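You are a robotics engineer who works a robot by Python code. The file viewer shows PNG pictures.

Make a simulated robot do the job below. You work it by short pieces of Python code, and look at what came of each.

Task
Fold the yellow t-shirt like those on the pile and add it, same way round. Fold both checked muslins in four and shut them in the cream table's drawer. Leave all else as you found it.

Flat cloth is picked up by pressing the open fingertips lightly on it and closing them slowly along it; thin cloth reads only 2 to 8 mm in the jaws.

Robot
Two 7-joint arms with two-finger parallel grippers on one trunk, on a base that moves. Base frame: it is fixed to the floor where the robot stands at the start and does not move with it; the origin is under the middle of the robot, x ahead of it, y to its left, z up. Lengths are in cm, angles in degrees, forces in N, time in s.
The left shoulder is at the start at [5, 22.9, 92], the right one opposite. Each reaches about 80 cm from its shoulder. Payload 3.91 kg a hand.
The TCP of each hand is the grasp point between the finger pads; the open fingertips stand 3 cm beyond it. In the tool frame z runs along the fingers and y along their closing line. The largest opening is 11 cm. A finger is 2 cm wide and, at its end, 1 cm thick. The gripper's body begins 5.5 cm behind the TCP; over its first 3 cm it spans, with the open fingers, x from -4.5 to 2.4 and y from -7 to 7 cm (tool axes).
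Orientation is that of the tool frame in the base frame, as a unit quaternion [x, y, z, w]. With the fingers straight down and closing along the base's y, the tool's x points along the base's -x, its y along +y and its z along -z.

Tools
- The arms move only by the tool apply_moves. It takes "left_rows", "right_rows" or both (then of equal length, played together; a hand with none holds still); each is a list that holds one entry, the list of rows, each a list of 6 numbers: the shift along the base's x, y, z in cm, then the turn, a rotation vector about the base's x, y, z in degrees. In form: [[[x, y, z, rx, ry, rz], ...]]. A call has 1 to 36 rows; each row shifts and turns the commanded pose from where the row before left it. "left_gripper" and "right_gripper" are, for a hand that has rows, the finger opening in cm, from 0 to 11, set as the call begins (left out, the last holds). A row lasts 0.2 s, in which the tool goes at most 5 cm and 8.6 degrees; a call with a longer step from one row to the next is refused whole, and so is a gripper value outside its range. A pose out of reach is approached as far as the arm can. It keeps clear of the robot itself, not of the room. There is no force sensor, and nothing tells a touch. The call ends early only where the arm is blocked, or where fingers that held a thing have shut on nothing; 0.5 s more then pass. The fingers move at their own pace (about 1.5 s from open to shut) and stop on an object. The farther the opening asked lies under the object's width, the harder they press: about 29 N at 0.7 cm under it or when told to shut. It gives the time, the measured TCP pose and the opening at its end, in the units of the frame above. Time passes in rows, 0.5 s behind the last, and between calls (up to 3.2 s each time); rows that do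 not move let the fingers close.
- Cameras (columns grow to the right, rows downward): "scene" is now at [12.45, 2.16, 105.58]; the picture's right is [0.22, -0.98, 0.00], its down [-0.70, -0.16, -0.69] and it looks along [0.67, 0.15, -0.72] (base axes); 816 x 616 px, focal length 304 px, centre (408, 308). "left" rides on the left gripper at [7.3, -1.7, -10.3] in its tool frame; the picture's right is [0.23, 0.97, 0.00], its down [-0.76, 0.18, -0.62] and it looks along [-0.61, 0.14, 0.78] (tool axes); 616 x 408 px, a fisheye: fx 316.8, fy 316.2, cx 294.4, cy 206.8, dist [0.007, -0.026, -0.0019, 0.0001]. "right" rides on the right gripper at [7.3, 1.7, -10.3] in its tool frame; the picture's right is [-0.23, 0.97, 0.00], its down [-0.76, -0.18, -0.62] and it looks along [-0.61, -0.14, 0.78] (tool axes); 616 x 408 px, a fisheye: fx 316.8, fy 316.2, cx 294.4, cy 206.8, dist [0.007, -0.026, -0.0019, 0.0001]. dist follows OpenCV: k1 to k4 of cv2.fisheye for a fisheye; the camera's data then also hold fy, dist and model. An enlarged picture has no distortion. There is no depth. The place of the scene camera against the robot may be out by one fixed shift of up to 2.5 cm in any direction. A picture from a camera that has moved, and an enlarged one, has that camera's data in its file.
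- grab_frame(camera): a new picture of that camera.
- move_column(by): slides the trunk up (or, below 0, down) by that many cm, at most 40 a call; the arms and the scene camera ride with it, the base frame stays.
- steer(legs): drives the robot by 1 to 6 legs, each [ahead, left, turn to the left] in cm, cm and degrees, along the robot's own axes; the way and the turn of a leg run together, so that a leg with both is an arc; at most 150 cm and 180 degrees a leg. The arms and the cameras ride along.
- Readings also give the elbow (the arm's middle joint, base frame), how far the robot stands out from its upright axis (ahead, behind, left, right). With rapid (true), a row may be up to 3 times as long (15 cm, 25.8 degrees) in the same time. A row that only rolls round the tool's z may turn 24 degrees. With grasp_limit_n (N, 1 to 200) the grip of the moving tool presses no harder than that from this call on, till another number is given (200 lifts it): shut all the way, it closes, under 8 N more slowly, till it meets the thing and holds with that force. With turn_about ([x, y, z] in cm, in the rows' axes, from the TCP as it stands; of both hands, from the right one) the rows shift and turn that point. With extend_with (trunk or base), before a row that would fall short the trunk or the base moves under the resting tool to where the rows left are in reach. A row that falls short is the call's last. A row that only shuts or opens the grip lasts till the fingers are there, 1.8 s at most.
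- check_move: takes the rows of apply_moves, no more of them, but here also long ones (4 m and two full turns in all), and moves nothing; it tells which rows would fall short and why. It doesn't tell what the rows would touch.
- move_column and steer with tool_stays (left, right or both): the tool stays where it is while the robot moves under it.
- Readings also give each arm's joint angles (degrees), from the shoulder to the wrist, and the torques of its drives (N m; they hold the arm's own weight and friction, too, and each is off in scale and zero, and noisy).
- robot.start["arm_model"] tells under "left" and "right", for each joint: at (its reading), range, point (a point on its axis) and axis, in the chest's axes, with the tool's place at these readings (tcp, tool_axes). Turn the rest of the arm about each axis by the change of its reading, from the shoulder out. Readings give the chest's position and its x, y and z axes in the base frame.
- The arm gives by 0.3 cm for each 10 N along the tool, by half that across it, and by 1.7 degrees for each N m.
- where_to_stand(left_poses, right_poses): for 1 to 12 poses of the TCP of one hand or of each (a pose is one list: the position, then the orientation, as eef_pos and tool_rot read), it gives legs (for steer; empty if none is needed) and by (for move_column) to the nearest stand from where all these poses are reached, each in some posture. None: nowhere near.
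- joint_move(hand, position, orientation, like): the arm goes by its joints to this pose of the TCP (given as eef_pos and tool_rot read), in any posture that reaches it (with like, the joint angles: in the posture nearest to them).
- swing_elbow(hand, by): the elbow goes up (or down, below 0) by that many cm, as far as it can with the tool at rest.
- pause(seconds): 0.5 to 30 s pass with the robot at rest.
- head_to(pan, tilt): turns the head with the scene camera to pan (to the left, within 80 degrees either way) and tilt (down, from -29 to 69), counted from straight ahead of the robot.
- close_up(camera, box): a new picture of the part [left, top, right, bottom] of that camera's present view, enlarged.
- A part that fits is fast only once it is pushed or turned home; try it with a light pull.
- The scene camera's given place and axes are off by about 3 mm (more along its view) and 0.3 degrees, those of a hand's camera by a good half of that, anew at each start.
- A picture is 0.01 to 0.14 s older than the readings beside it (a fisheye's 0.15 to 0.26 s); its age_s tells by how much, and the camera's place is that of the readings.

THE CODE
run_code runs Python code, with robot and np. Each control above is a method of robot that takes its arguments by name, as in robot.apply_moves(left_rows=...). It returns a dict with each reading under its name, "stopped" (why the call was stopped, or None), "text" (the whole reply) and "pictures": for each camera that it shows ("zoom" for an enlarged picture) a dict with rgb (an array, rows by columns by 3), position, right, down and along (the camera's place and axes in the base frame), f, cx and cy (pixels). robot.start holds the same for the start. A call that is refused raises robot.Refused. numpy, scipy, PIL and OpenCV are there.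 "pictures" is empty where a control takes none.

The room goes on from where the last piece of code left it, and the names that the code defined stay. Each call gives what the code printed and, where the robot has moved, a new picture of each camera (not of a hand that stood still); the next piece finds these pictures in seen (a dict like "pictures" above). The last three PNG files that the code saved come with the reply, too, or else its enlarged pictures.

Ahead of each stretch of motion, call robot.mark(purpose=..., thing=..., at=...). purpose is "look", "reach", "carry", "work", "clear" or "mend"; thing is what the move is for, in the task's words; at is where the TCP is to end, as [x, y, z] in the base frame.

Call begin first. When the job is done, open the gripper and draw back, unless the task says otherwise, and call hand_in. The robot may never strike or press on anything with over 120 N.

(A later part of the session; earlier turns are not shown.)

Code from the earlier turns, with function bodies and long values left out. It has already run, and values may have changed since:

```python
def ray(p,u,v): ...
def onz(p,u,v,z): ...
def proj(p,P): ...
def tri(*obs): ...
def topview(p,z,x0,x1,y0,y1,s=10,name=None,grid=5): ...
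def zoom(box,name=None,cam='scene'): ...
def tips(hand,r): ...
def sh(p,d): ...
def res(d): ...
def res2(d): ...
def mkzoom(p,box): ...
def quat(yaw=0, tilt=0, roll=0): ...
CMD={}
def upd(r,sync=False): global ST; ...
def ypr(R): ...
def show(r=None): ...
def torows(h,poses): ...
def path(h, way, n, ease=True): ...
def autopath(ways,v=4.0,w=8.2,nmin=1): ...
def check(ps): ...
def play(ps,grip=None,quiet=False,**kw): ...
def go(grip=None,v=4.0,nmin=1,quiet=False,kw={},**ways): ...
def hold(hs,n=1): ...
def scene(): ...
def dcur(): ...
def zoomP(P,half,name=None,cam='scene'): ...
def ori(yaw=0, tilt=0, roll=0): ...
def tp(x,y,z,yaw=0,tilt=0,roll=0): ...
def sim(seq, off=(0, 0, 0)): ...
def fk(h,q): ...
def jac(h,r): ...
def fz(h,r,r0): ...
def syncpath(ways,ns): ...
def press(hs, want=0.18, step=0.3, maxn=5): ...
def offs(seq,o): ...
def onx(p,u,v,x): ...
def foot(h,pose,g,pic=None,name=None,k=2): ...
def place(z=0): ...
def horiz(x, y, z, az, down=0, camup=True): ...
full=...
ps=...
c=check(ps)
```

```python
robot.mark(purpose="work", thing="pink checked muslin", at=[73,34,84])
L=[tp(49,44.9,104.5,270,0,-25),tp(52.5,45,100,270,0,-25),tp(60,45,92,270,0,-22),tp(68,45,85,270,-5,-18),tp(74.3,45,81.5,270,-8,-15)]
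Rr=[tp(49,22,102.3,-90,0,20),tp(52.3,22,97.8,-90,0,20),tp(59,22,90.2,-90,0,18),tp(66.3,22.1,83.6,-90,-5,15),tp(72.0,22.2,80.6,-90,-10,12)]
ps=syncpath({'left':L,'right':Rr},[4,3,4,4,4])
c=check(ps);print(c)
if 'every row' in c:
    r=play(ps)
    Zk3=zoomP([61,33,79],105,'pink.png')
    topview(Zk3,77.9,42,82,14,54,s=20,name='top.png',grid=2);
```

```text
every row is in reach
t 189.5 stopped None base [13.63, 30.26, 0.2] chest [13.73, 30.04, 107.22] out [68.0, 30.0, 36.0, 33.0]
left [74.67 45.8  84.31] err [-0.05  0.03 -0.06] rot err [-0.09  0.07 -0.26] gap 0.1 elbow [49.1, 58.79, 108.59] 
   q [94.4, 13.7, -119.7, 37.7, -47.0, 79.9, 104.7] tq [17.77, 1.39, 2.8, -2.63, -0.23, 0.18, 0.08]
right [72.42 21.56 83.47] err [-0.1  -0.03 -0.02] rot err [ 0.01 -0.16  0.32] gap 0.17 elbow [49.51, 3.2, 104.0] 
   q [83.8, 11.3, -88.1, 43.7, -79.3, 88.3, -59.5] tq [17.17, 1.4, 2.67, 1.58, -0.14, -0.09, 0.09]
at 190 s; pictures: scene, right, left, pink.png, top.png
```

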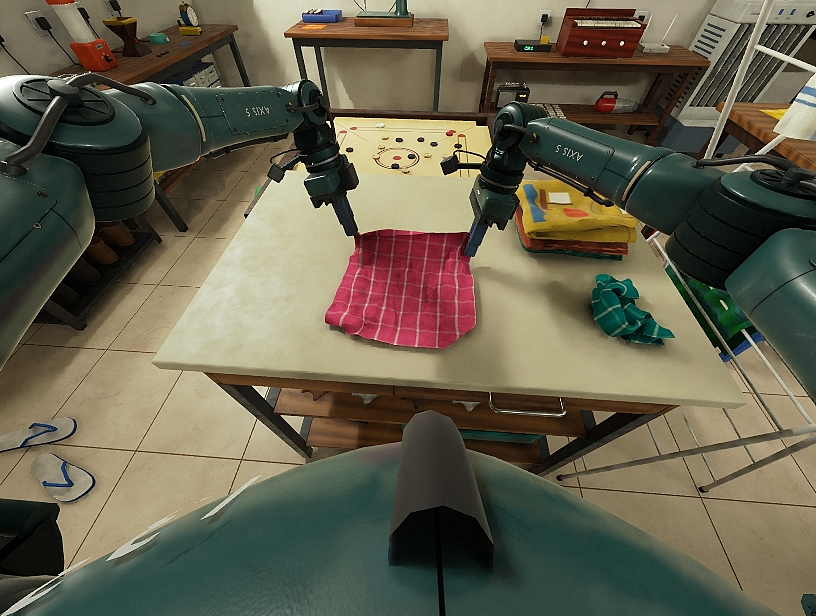

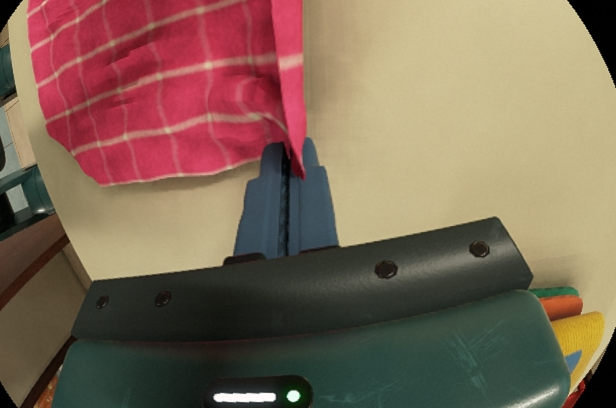

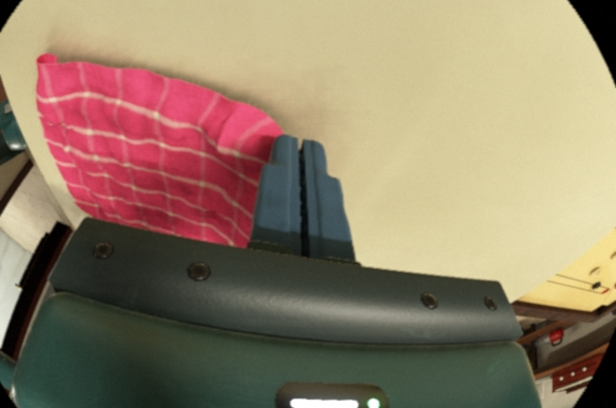

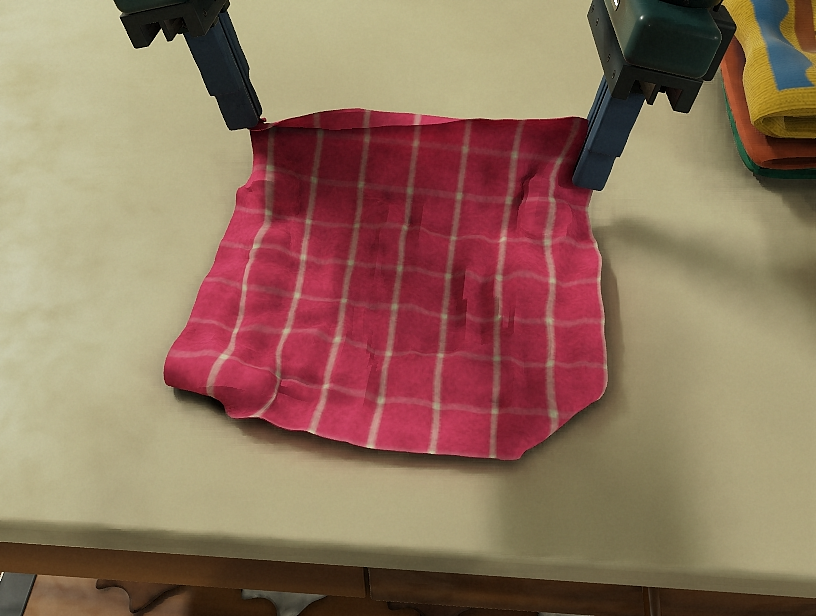

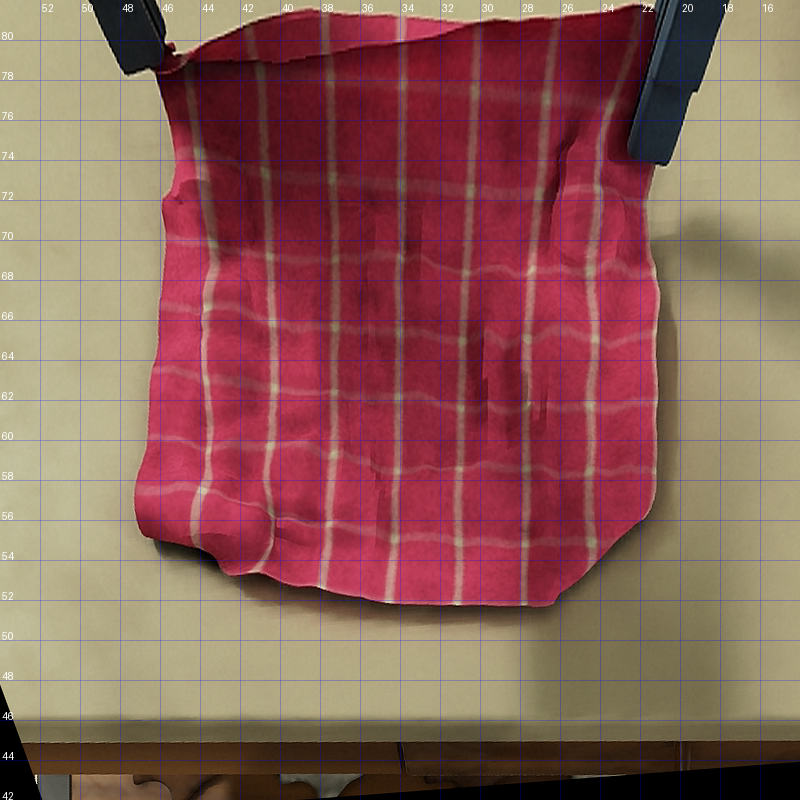

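```python
robot.mark(purpose="mend", thing="pink checked muslin", at=[74,34,84])
L=[tp(62,45,95,270,-5,-22),tp(49,45,105.5,270,-8,-25),tp(42.8,45,103,270,-12,-25),tp(42.5,45,93,270,-12,-25),tp(50,45,86,270,-10,-22),tp(62,45,82.5,270,-8,-18),tp(74.3,45,81.3,270,-8,-15)]
Rr=[tp(60.7,22,93.2,-90,-5,17),tp(48.8,22,103.3,-90,-8,20),tp(42.8,22,100.8,-90,-12,20),tp(42.5,22,90.8,-90,-12,20),tp(48.3,22,84.5,-90,-10,16),tp(59.8,22.1,81.5,-90,-10,13),tp(72.0,22.2,80.4,-90,-10,12)]
ps=syncpath({'left':L,'right':Rr},[5,4,3,4,4,5,5])
c=check(ps);print(c)
if 'every row' in c:
    r=play(ps)
    Zk3=zoomP([61,33,79],105,'pink.png')
    topview(Zk3,77.9,42,82,14,54,s=20,name='top.png',grid=2);
```

```text
every row is in reach
t 196.1 stopped None base [13.63, 30.26, 0.2] chest [13.72, 30.04, 107.24] out [68.0, 30.0, 36.0, 33.0]
left [74.62 45.85 84.12] err [-0.1   0.08 -0.05] rot err [-0.16  0.33 -0.12] gap 0.1 elbow [49.09, 58.88, 108.31] 
   q [93.8, 13.9, -118.3, 37.5, -48.2, 80.2, 104.8] tq [18.52, 1.5, 2.96, -2.44, -0.3, 0.02, 0.14]
right [72.45 21.57 83.33] err [-0.07 -0.02  0.04] rot err [0.48 0.02 0.13] gap 0.17 elbow [49.51, 3.11, 104.0] 
   q [83.9, 11.5, -88.8, 43.7, -78.3, 87.6, -59.5] tq [17.75, 0.74, 2.85, 1.12, -0.13, 0.06, 0.03]
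at 196 s; pictures: scene, pink.png, top.png
```

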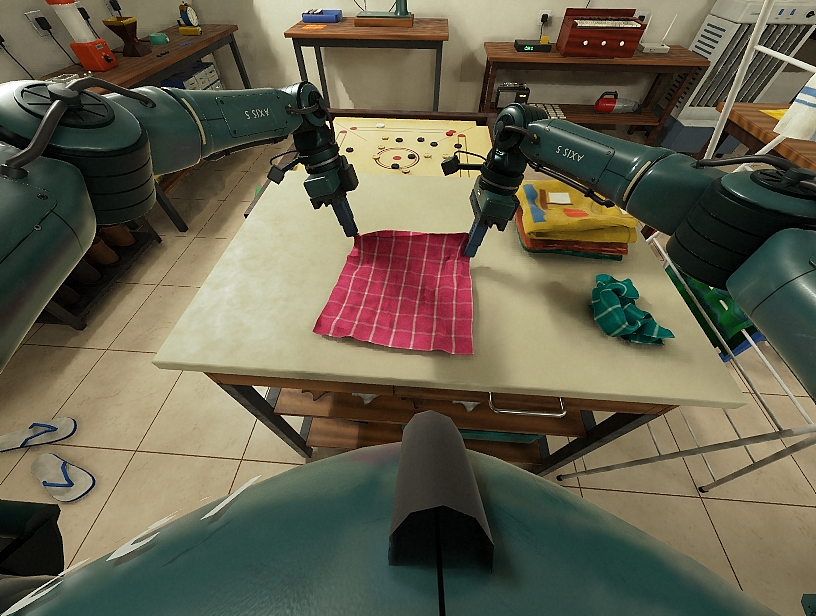

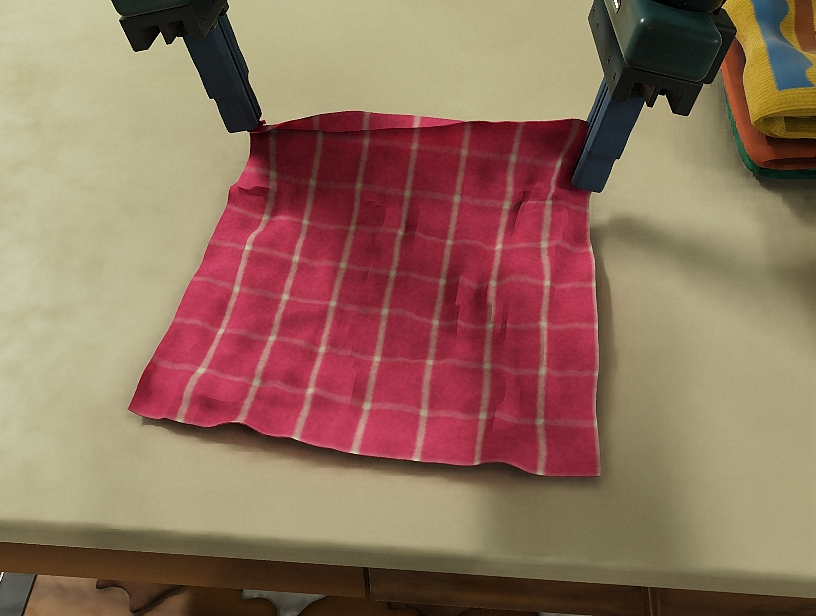

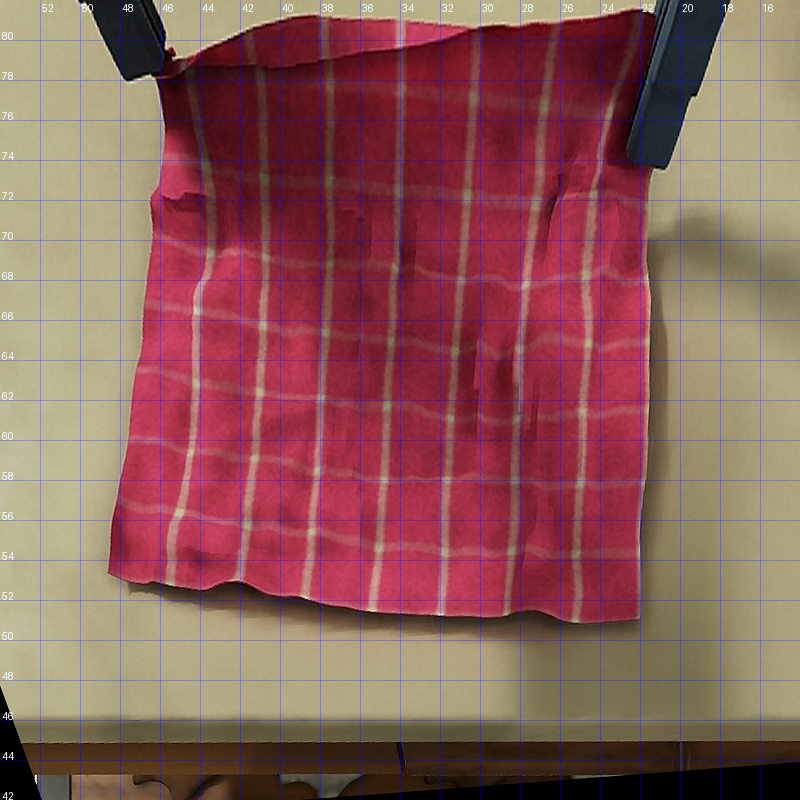

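```python
robot.mark(purpose="work", thing="pink checked muslin", at=[52,35,82])
L=[tp(71.8,45.2,86,270,0,-15),tp(65,45.7,88.3,270,12,-14),tp(58,46.3,85.6,270,25,-12),tp(53.5,46.8,79.7,270,35,-10)]
Rr=[tp(69.8,22.3,84.4,-90,0,12),tp(64,22.6,86.4,-90,12,10),tp(57.6,23.1,84.3,-90,25,8),tp(54.3,23.5,80.1,-90,35,6)]
ps=syncpath({'left':L,'right':Rr},[3,3,4,4])
c=check(ps);print(c)
if 'every row' in c:
    r=play(ps)
    Zk3=zoomP([58,34,79],105,'pink.png')
    topview(Zk3,78.3,42,82,14,54,s=20,name='top.png',grid=2);
```

```text
every row is in reach
t 199.4 stopped None base [13.64, 30.26, 0.2] chest [13.75, 30.03, 107.25] out [41.0, 30.0, 55.0, 44.0]
left [51.75 47.33 82.07] err [-0.03  0.1  -0.05] rot err [-0.14 -0.22 -0.2 ] gap 0.1 elbow [32.01, 78.79, 96.41] 
   q [49.2, 59.6, -72.0, 140.4, -149.0, 77.0, 172.2] tq [8.44, 3.48, 4.75, 1.96, -0.67, 0.08, 0.02]
right [52.52 23.29 82.61] err [-0.06  0.05  0.07] rot err [-0.12 -0.23  0.48] gap 0.17 elbow [46.2, -7.41, 104.79] 
   q [86.0, 31.8, -107.3, 132.1, -141.6, 82.7, 20.4] tq [10.26, 1.26, 4.26, 2.24, -0.62, 0.13, 0.01]
at 199 s; pictures: scene, right, left, pink.png, top.png
```

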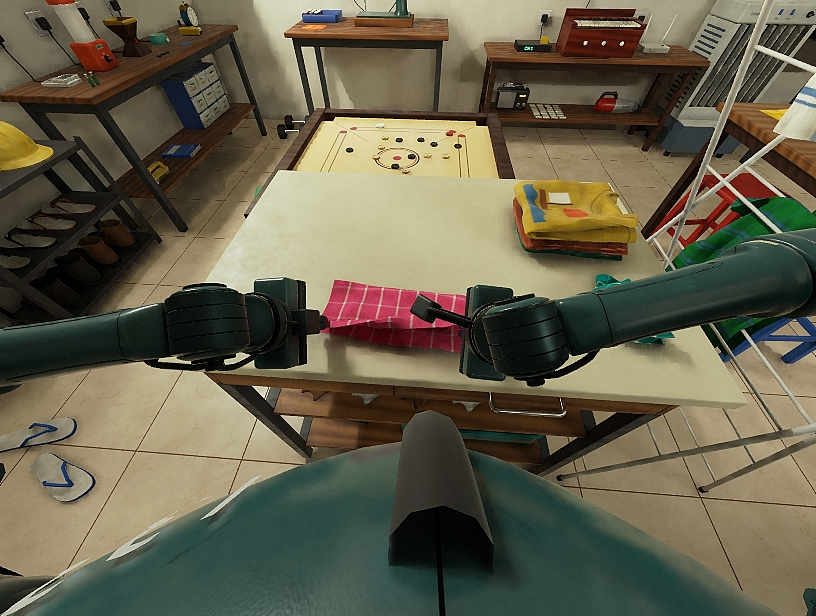

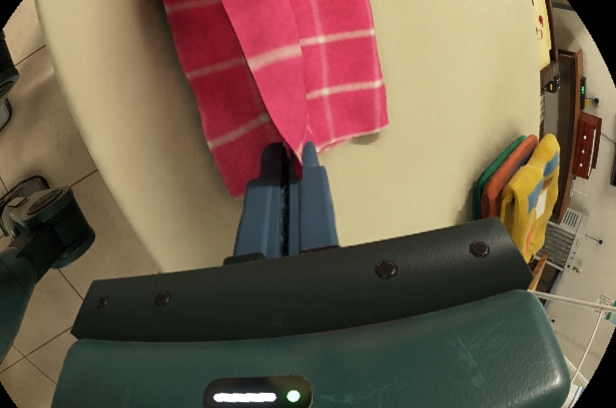

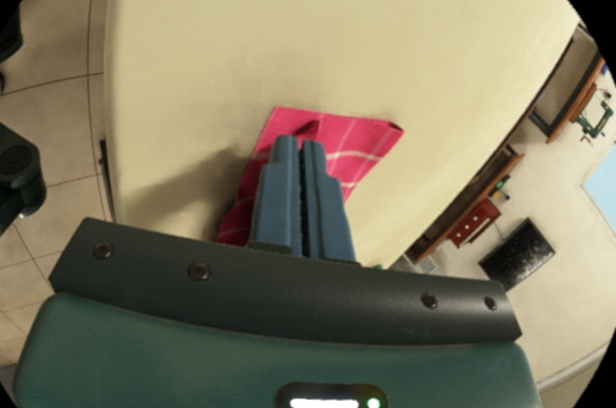

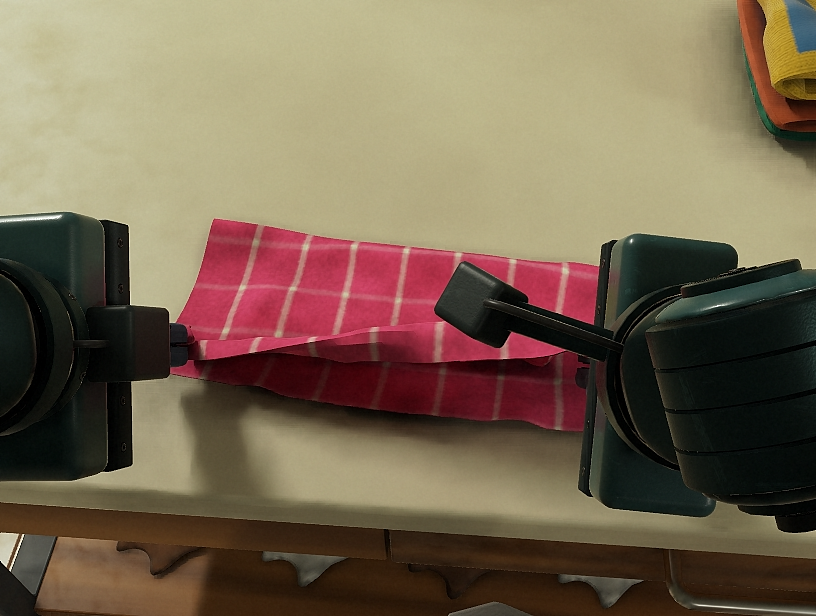

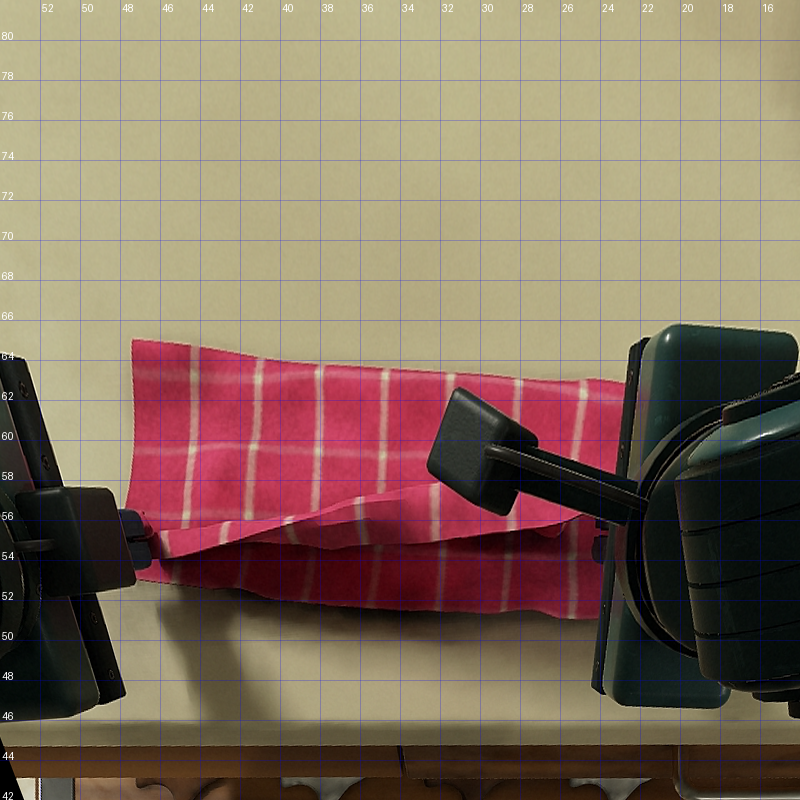

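```python
robot.mark(purpose="clear", thing="pink checked muslin", at=[51,35,89])
ps=syncpath({'left':[tp(53.6,46.9,79.8,269,34,-10),tp(51.6,47.6,80.6,266,27,-10),tp(51,48.5,86,255,8,-5)],'right':[tp(54.4,23.4,80.15,-90,35,6),tp(51.6,23,80.9,-90,33,6),tp(50.5,22,86,-90,10,4)]},[3,3,4])
c=check(ps);print(c)
if 'every row' in c:
    r=play(ps,grip={'left':2.5,'right':2.5})
    Zk3=zoomP([58,34,79],105,'pink.png')
    topview(Zk3,78.3,42,82,14,54,s=20,name='top.png',grid=2);
```

```text
every row is in reach
t 202.0 stopped None base [13.64, 30.26, 0.2] chest [13.74, 30.05, 107.17] out [42.0, 30.0, 54.0, 46.0]
left [50.54 48.9  88.97] err [-0.04  0.14  0.01] rot err [-0.14  0.16  0.12] gap 2.48 elbow [36.49, 77.5, 100.61] 
   q [67.3, 55.2, -63.3, 130.0, -100.8, 96.5, 145.3] tq [9.23, 1.45, 5.62, 1.14, -0.23, -0.2, 0.1]
right [49.86 21.73 89.03] err [-0.12 -0.06  0.08] rot err [-0.06 -0.    0.51] gap 2.48 elbow [44.9, -9.61, 109.09] 
   q [94.4, 36.7, -93.4, 127.2, -97.8, 83.4, 1.4] tq [11.52, -0.51, 4.09, 0.86, -0.28, -0.23, 0.03]
at 202 s; pictures: scene, right, left, pink.png, top.png
```

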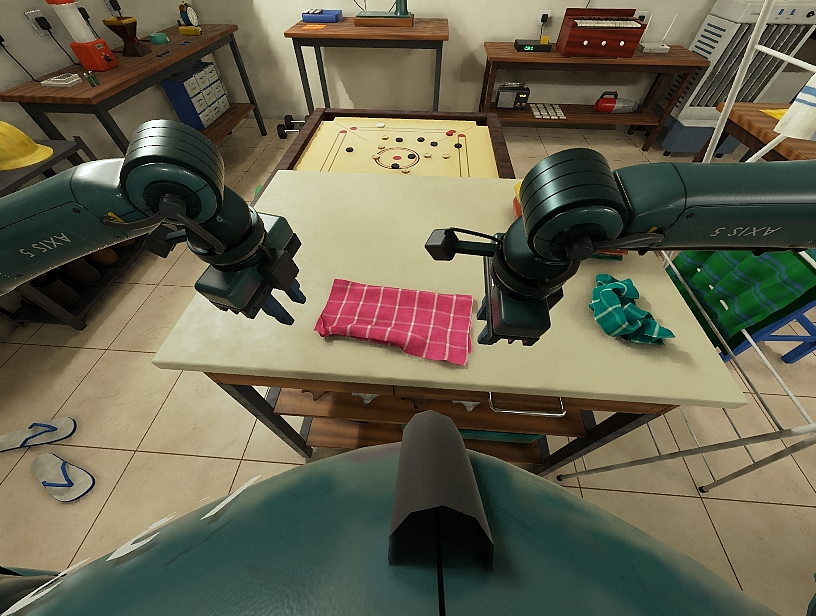

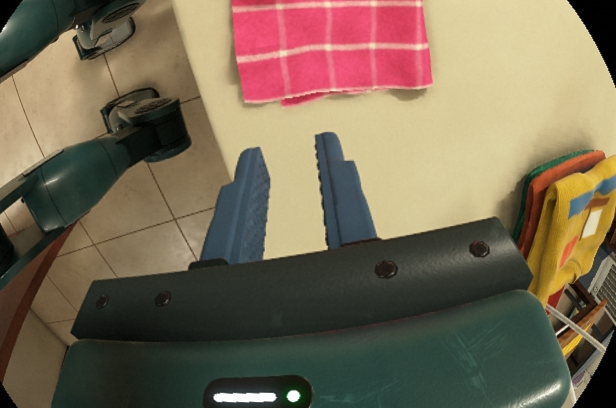

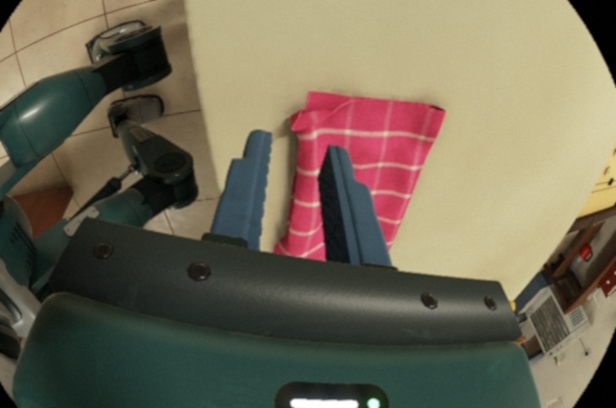

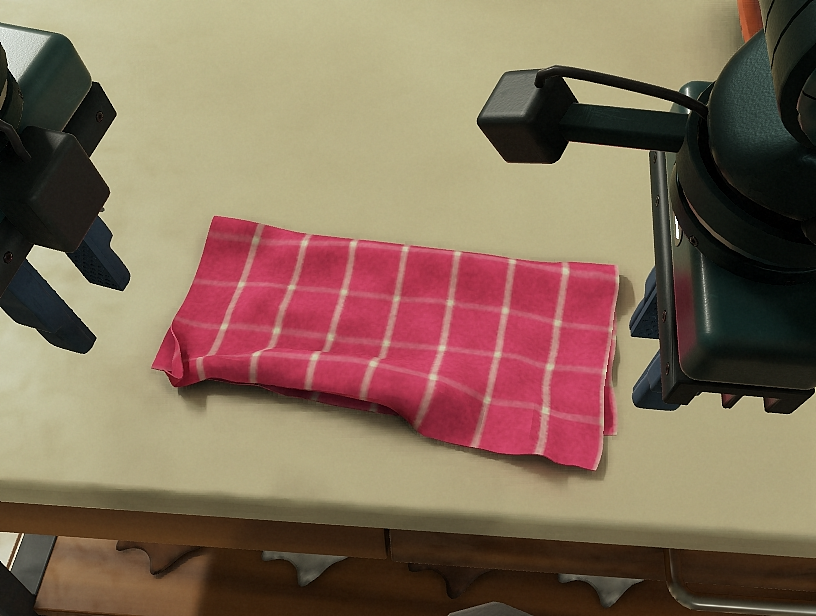

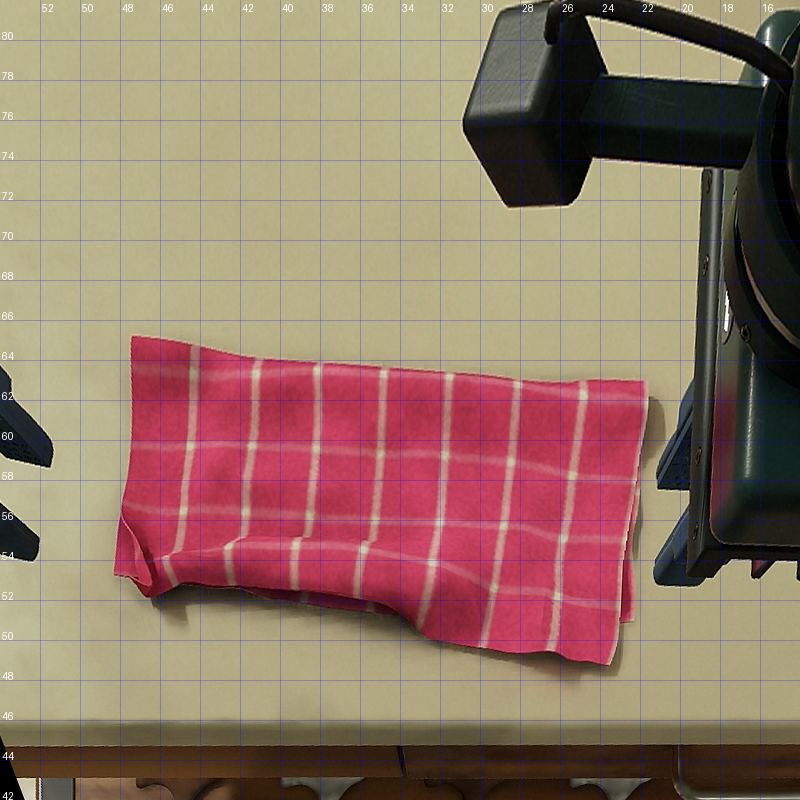

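```python
robot.mark(purpose="reach", thing="pink checked muslin", at=[57.8,45,83])
print(sim([{'left':tp(57.8,45,78,176,0,0),'right':tp(52,0,92,-70,0,10)},{'left':tp(57,38,85,176,0,15),'right':tp(52,0,92,-70,0,10)},{'left':tp(56,29.2,80,176,0,32),'right':tp(52,0,92,-70,0,10)},{'left':tp(56,26,81,176,0,25),'right':tp(52,0,92,-70,0,10)}]))
ps=autopath({'left':[tp(56.5,46,84,200,2,0),tp(57.8,45,80.3,176,0,0)],'right':[tp(50,8,90,-75,5,8),tp(52,-6,92,-70,0,10)]},w=8.5)
c=check(ps);print(c)
if 'every row' in c:
    r=play(ps,grip={'left':3.6})
    foot('left',tp(57.8,45,77.9,176,0,0),3.6,name='f.png')
    Zr=zoom([150,0,450,260],'zr.png','right')
```

```text
every row is in reach
every row is in reach
t 204.9 stopped None base [13.64, 30.26, 0.2] chest [13.75, 30.04, 107.18] out [54.0, 30.0, 47.0, 59.0]
left [57.71 45.1  83.22] err [-0.09  0.1  -0.08] rot err [-0.11  0.12 -0.01] gap 3.6 elbow [42.7, 70.89, 99.19] 
   q [70.6, 38.6, -74.7, 105.2, -103.7, 96.6, 59.4] tq [13.04, 1.05, 6.39, 1.55, -0.16, -0.11, 0.0]
right [51.93 -6.59 95.02] err [-0.07 -0.07  0.07] rot err [ 0.12 -0.38  0.26] gap 2.48 elbow [25.5, -23.2, 108.08] 
   q [96.0, 81.6, -84.3, 111.3, -76.2, 95.1, -78.7] tq [7.35, -1.36, 4.93, 1.17, -0.03, -0.38, 0.12]
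at 205 s; pictures: scene, right, left, f.png, zr.png
```

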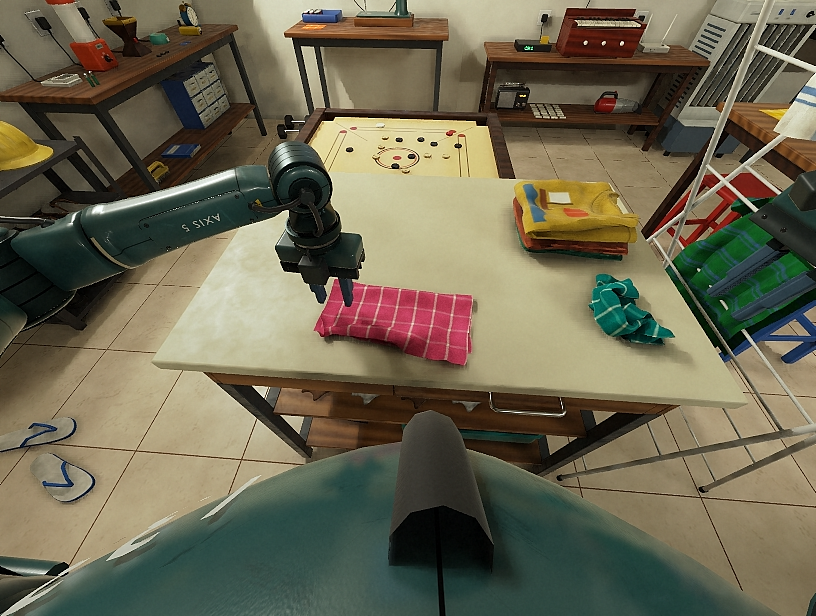

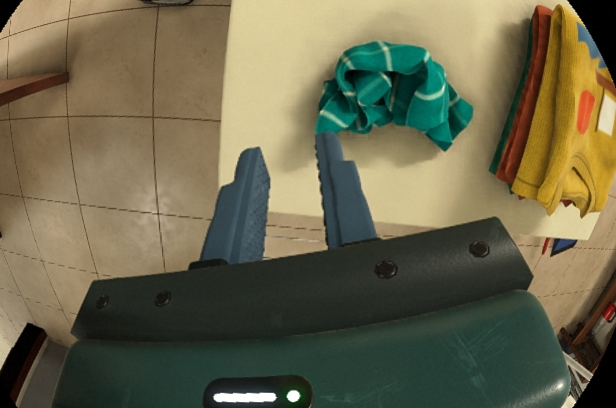

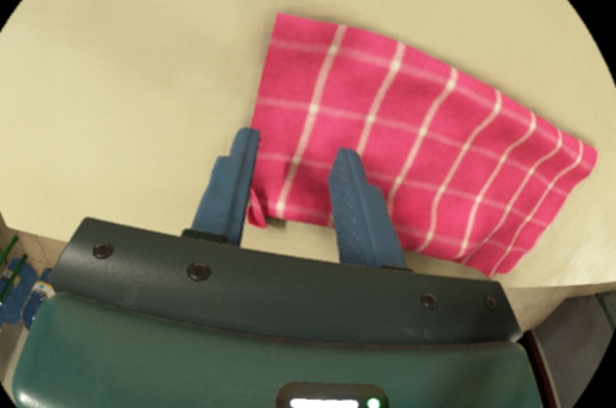

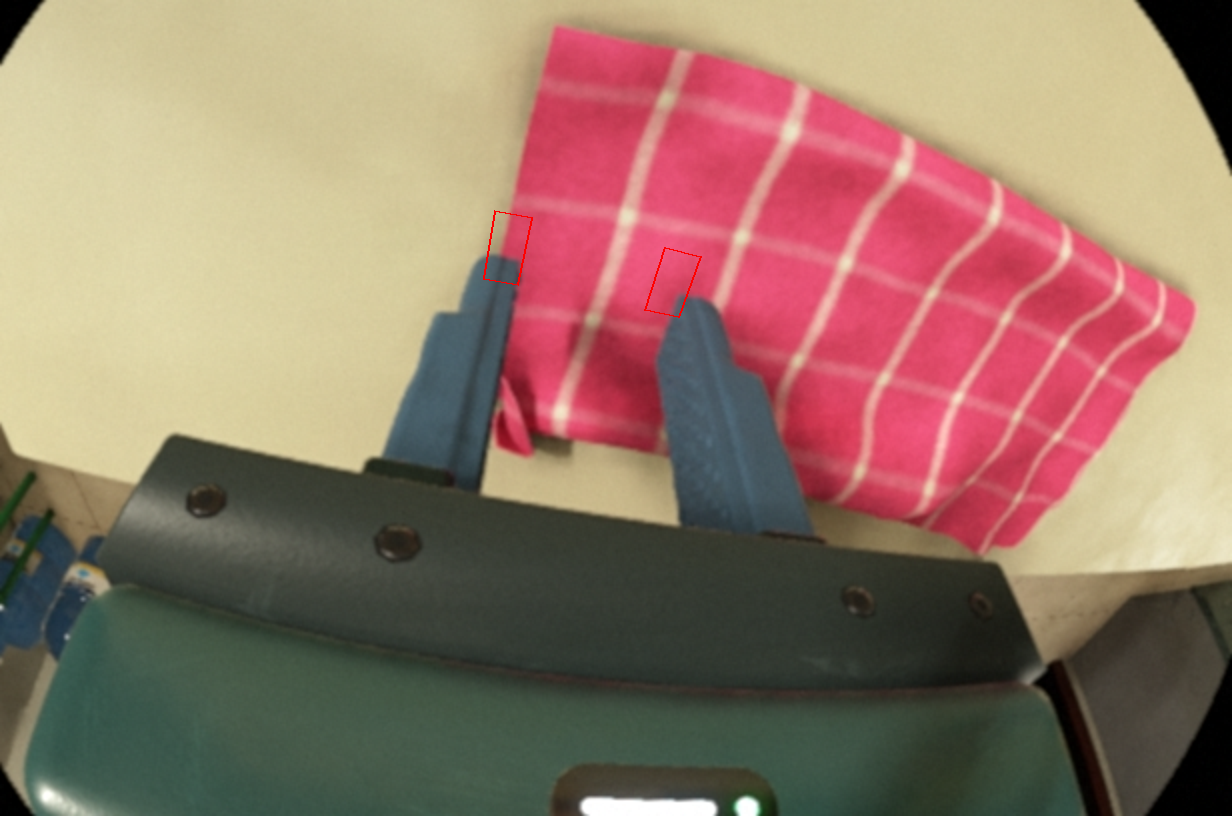

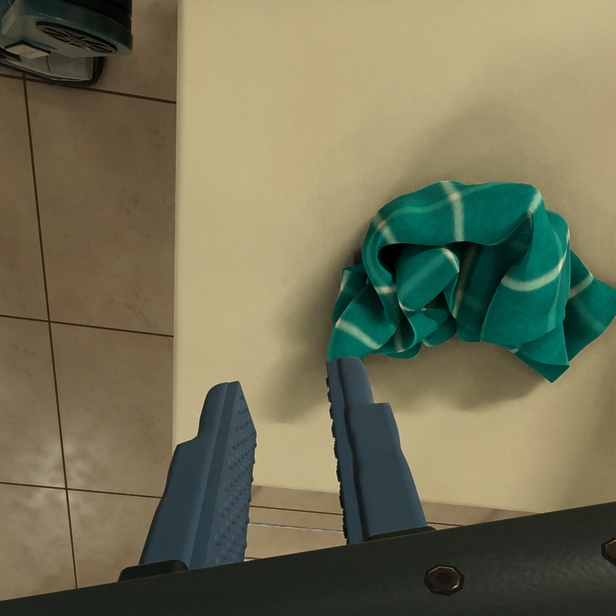

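```python
r=go(left=[tp(57.6,44.8,77.85,176,0,-1.5)],v=1.5,quiet=True)
press(['left'],step=0.3)
robot.mark(purpose="work", thing="pink checked muslin", at=[57.6,44.8,80.6])
P,R=CMD['left']
r=play({'left':[(P-[0,0,0.015*i],R) for i in range(1,7)]},grip={'left':0},grasp_limit_n=7)
Zk3=zoomP([58,36,79],90,'pink.png')
topview(Zk3,78.2,42,72,14,54,s=20,name='top.png',grid=2);
```

```text
press {'left': (np.float64(80.85), np.float64(0.04))}
press {'left': (np.float64(80.55), np.float64(0.32))}
t 209.6 stopped None base [13.64, 30.26, 0.2] chest [13.69, 30.02, 107.18] out [54.0, 30.0, 48.0, 59.0]
left [57.6  45.01 80.85] err [0.   0.13 0.39] rot err [ 0.22 -0.41  0.22] gap 0.2 elbow [42.1, 71.22, 98.11] 
   q [67.8, 39.3, -75.5, 105.0, -106.2, 93.0, 58.9] tq [8.6, 0.81, 3.01, 1.12, 0.17, -0.22, 0.08]
right [51.88 -6.57 95.02] err [-0.12 -0.05  0.07] rot err [ 0.12 -0.38  0.26] gap 2.48 elbow [25.5, -23.2, 108.08] 
   q [96.0, 81.6, -84.3, 111.3, -76.3, 95.1, -78.6] tq [7.51, -0.88, 4.93, 0.77, 0.08, -0.26, 0.06]
at 210 s; pictures: scene, left, pink.png, top.png
```

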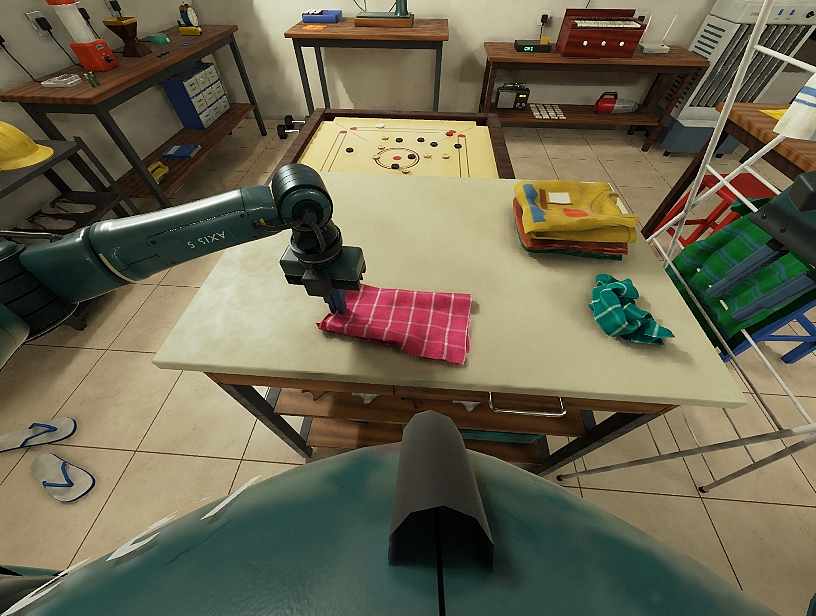

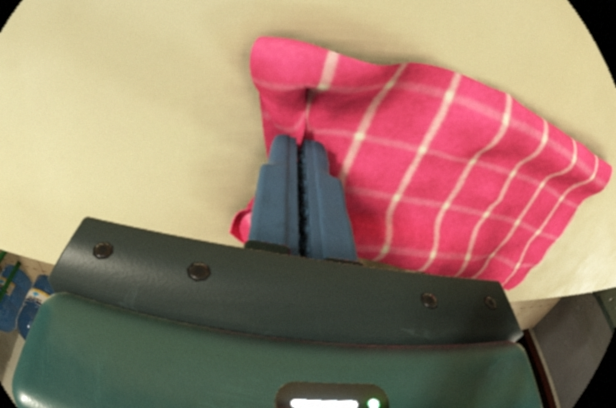

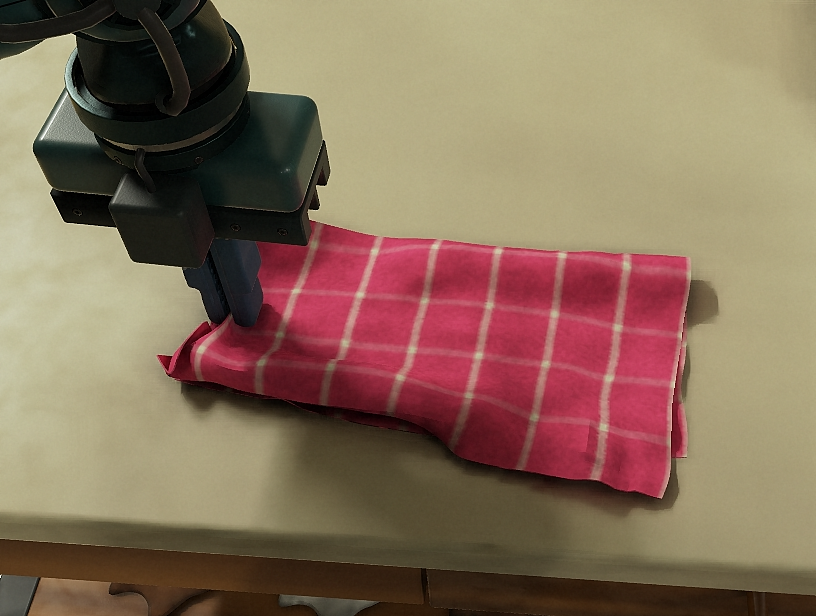

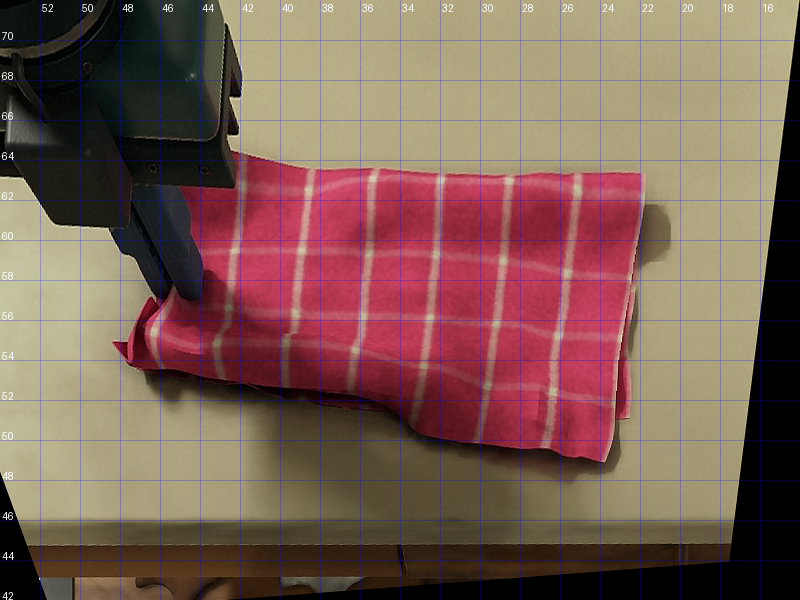

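```python
ps=syncpath({'left':[tp(57.6,44.4,80.5,176,0,0),tp(57.3,41.5,84.5,176,0,6)]},[2,3])
r=play(ps,grasp_limit_n=15)
Zk3=zoomP([58,38,80],85,'pink.png')
Zl=zoom([170,0,450,280],'zl.png','left')
```

```text
t 211.1 stopped None base [13.64, 30.26, 0.2] chest [13.75, 30.04, 107.15] out [54.0, 30.0, 43.0, 59.0]
left [57.24 41.27 87.39] err [-0.06  0.08 -0.09] rot err [0.08 0.13 0.1 ] gap 0.2 elbow [46.12, 67.0, 103.42] 
   q [81.7, 30.2, -81.4, 103.3, -97.9, 101.7, 67.7] tq [14.36, 0.41, 6.4, 0.94, -0.04, 0.0, 0.11]
right [51.93 -6.55 95.  ] err [-0.07 -0.03  0.05] rot err [ 0.12 -0.38  0.26] gap 2.48 elbow [25.49, -23.2, 108.01] 
   q [96.1, 81.5, -84.3, 111.3, -76.2, 95.1, -78.5] tq [8.37, -1.02, 5.14, 0.5, 0.12, -0.23, 0.07]
at 211 s; pictures: scene, left, pink.png, zl.png
```

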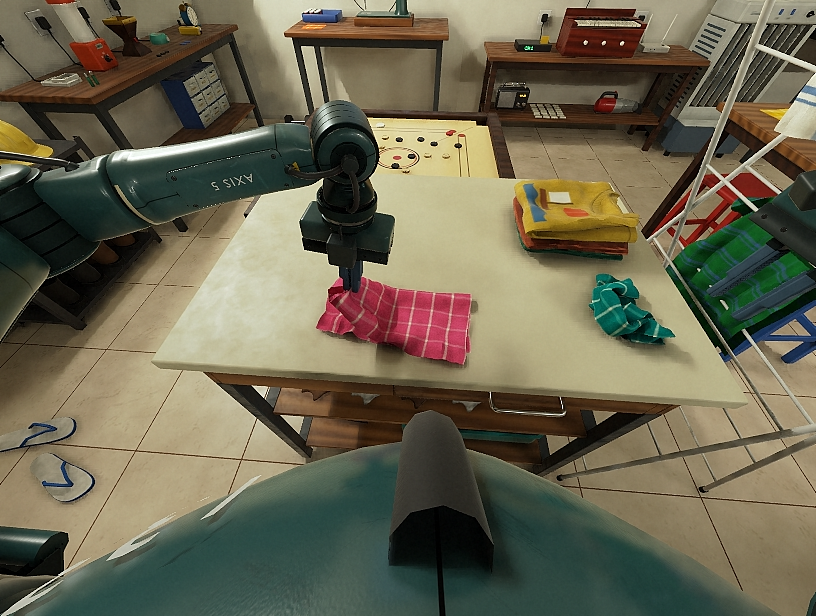

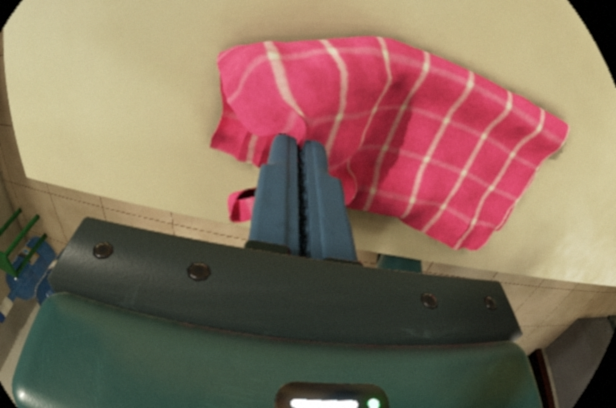

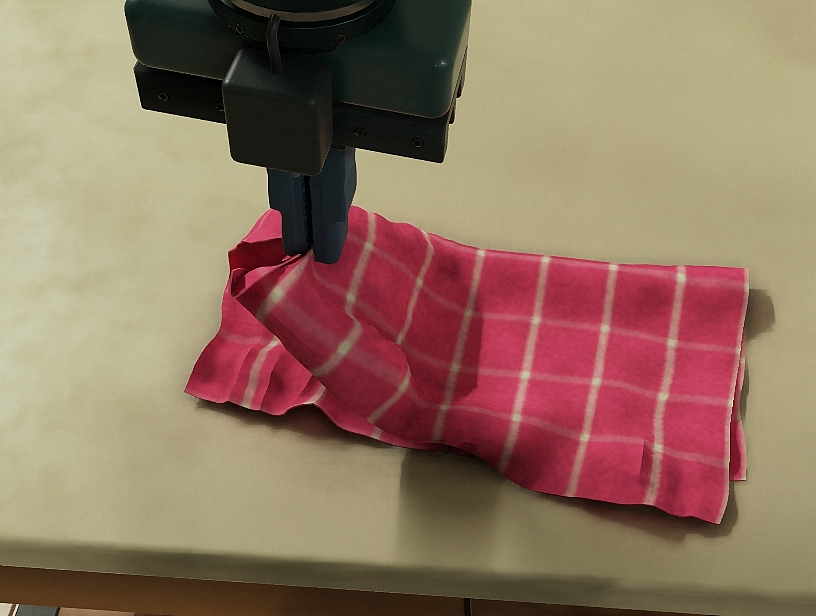

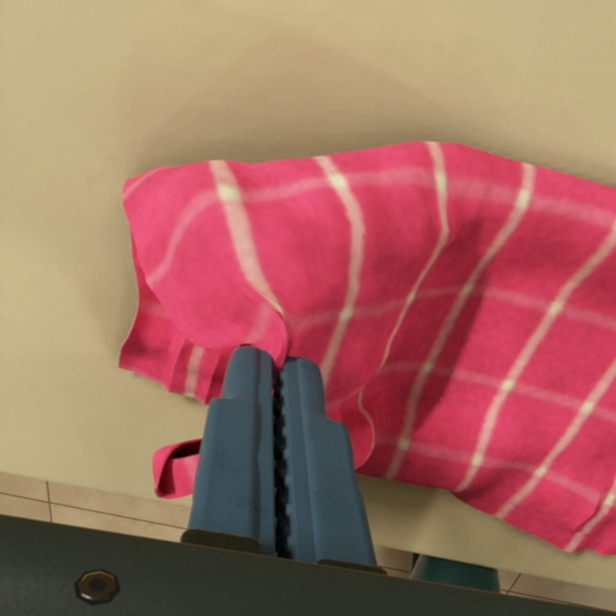

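```python
print(tri((Zk3,184,394),(Zl,119,367)),onz(Zk3,184,394,78.2),onz(Zk3,222,325,78.2))
robot.mark(purpose="mend", thing="pink checked muslin", at=[57.8,44.3,82.5])
ps=syncpath({'left':[tp(57.9,44.2,81,176,0,-4),tp(58.0,44.6,78.9,176,0,-10)]},[2,2])
r=play(ps,quiet=True)
ps=syncpath({'left':[tp(58.0,44.6,79.1,176,0,-10),tp(57.8,45,80.3,176,0,-10)]},[2,2])
r=play(ps,grip={'left':4.2},grasp_limit_n=30)
Zk3=zoomP([58,40,79],70,'pink.png')
Zl=zoom([170,0,450,280],'zl.png','left')
```

```text
(array([53.37, 47.76, 78.6 ]), [0.09, 0.09]) [53.64 48.02 78.2 ] [57.72 47.25 78.2 ]
t 214.3 stopped None base [13.64, 30.26, 0.2] chest [13.75, 30.04, 107.14] out [54.0, 30.0, 50.0, 59.0]
left [57.75 45.69 83.13] err [-0.05  0.17 -0.12] rot err [0.13 0.02 0.2 ] gap 4.22 elbow [40.8, 73.7, 100.4] 
   q [72.0, 45.2, -76.9, 106.6, -97.1, 85.1, 55.4] tq [12.31, 0.74, 6.44, 1.45, 0.01, -0.18, 0.07]
right [51.93 -6.59 94.99] err [-0.07 -0.07  0.04] rot err [ 0.12 -0.38  0.26] gap 2.48 elbow [25.49, -23.2, 108.01] 
   q [96.1, 81.6, -84.3, 111.3, -76.2, 95.2, -78.6] tq [7.72, -1.39, 4.98, 0.76, 0.08, -0.26, 0.1]
at 214 s; pictures: scene, left, pink.png, zl.png
```

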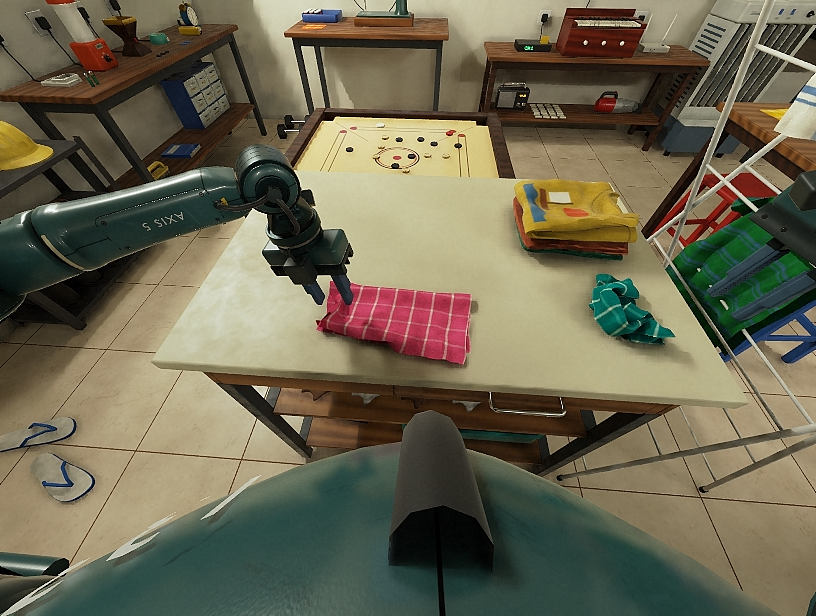

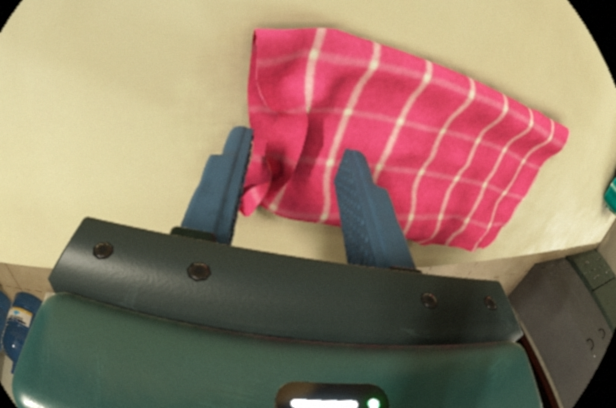

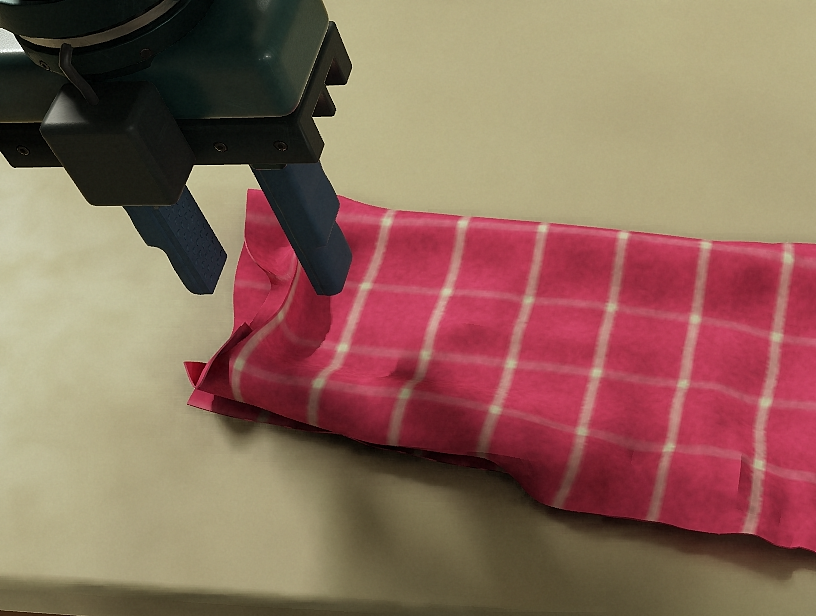

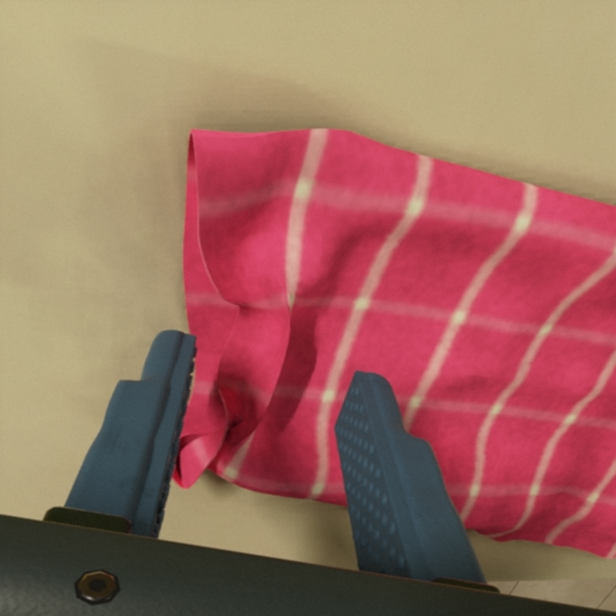

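```python
for uv in [(186,270),(187,300),(192,335),(240,306),(222,385),(330,397),(361,303)]: print(uv,onz(Zl,*uv,77.85))
e=onz(Zl,190,325,77.85);print(e)
g=4.0
yc=e[1]-0.85-g/2
r=go(left=[tp(58.2,yc,78.0,176,0,-6)],v=1.2,quiet=True,grip={'left':g})
press(['left'],step=0.25)
Zl0=zoom([170,40,420,290],'zl0.png','left')
P,R=CMD['left']
r=play({'left':[(P+np.array([0,-1.0,-0.25])*min(1,i/5),R) for i in range(1,8)]},grip={'left':0},grasp_limit_n=7)
Zk3=zoomP([58,38,79],80,'pink.png')
Zl=zoom([170,40,420,290],'zl.png','left')
```

```text
(186, 270) [59.83 47.39 77.85]
(187, 300) [58.97 47.3  77.85]
(192, 335) [57.9  47.07 77.85]
(240, 306) [58.94 45.74 77.85]
(222, 385) [56.24 45.97 77.85]
(330, 397) [56.01 42.2  77.85]
(361, 303) [59.38 42.03 77.85]
[58.22 47.16 77.85]
press {'left': (np.float64(80.98), np.float64(0.08))}
press {'left': (np.float64(80.73), np.float64(0.32))}
t 218.2 stopped None base [13.64, 30.26, 0.2] chest [13.68, 30.05, 107.11] out [55.0, 30.0, 48.0, 59.0]
left [58.25 43.7  80.91] err [0.05 0.08 0.43] rot err [-0.1  -0.46  0.24] gap 0.44 elbow [42.39, 71.39, 99.4] 
   q [71.3, 39.7, -79.7, 103.7, -101.8, 85.9, 58.2] tq [8.01, 0.92, 2.95, 1.3, -0.08, -0.16, 0.06]
right [51.88 -6.61 95.04] err [-0.12 -0.09  0.09] rot err [ 0.12 -0.38  0.26] gap 2.48 elbow [25.49, -23.2, 108.01] 
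   q [96.1, 81.6, -84.3, 111.3, -76.2, 95.2, -78.6] tq [7.88, -1.14, 5.16, 0.7, 0.09, -0.29, 0.09]
at 218 s; pictures: scene, left, zl0.png, pink.png, zl.png
```

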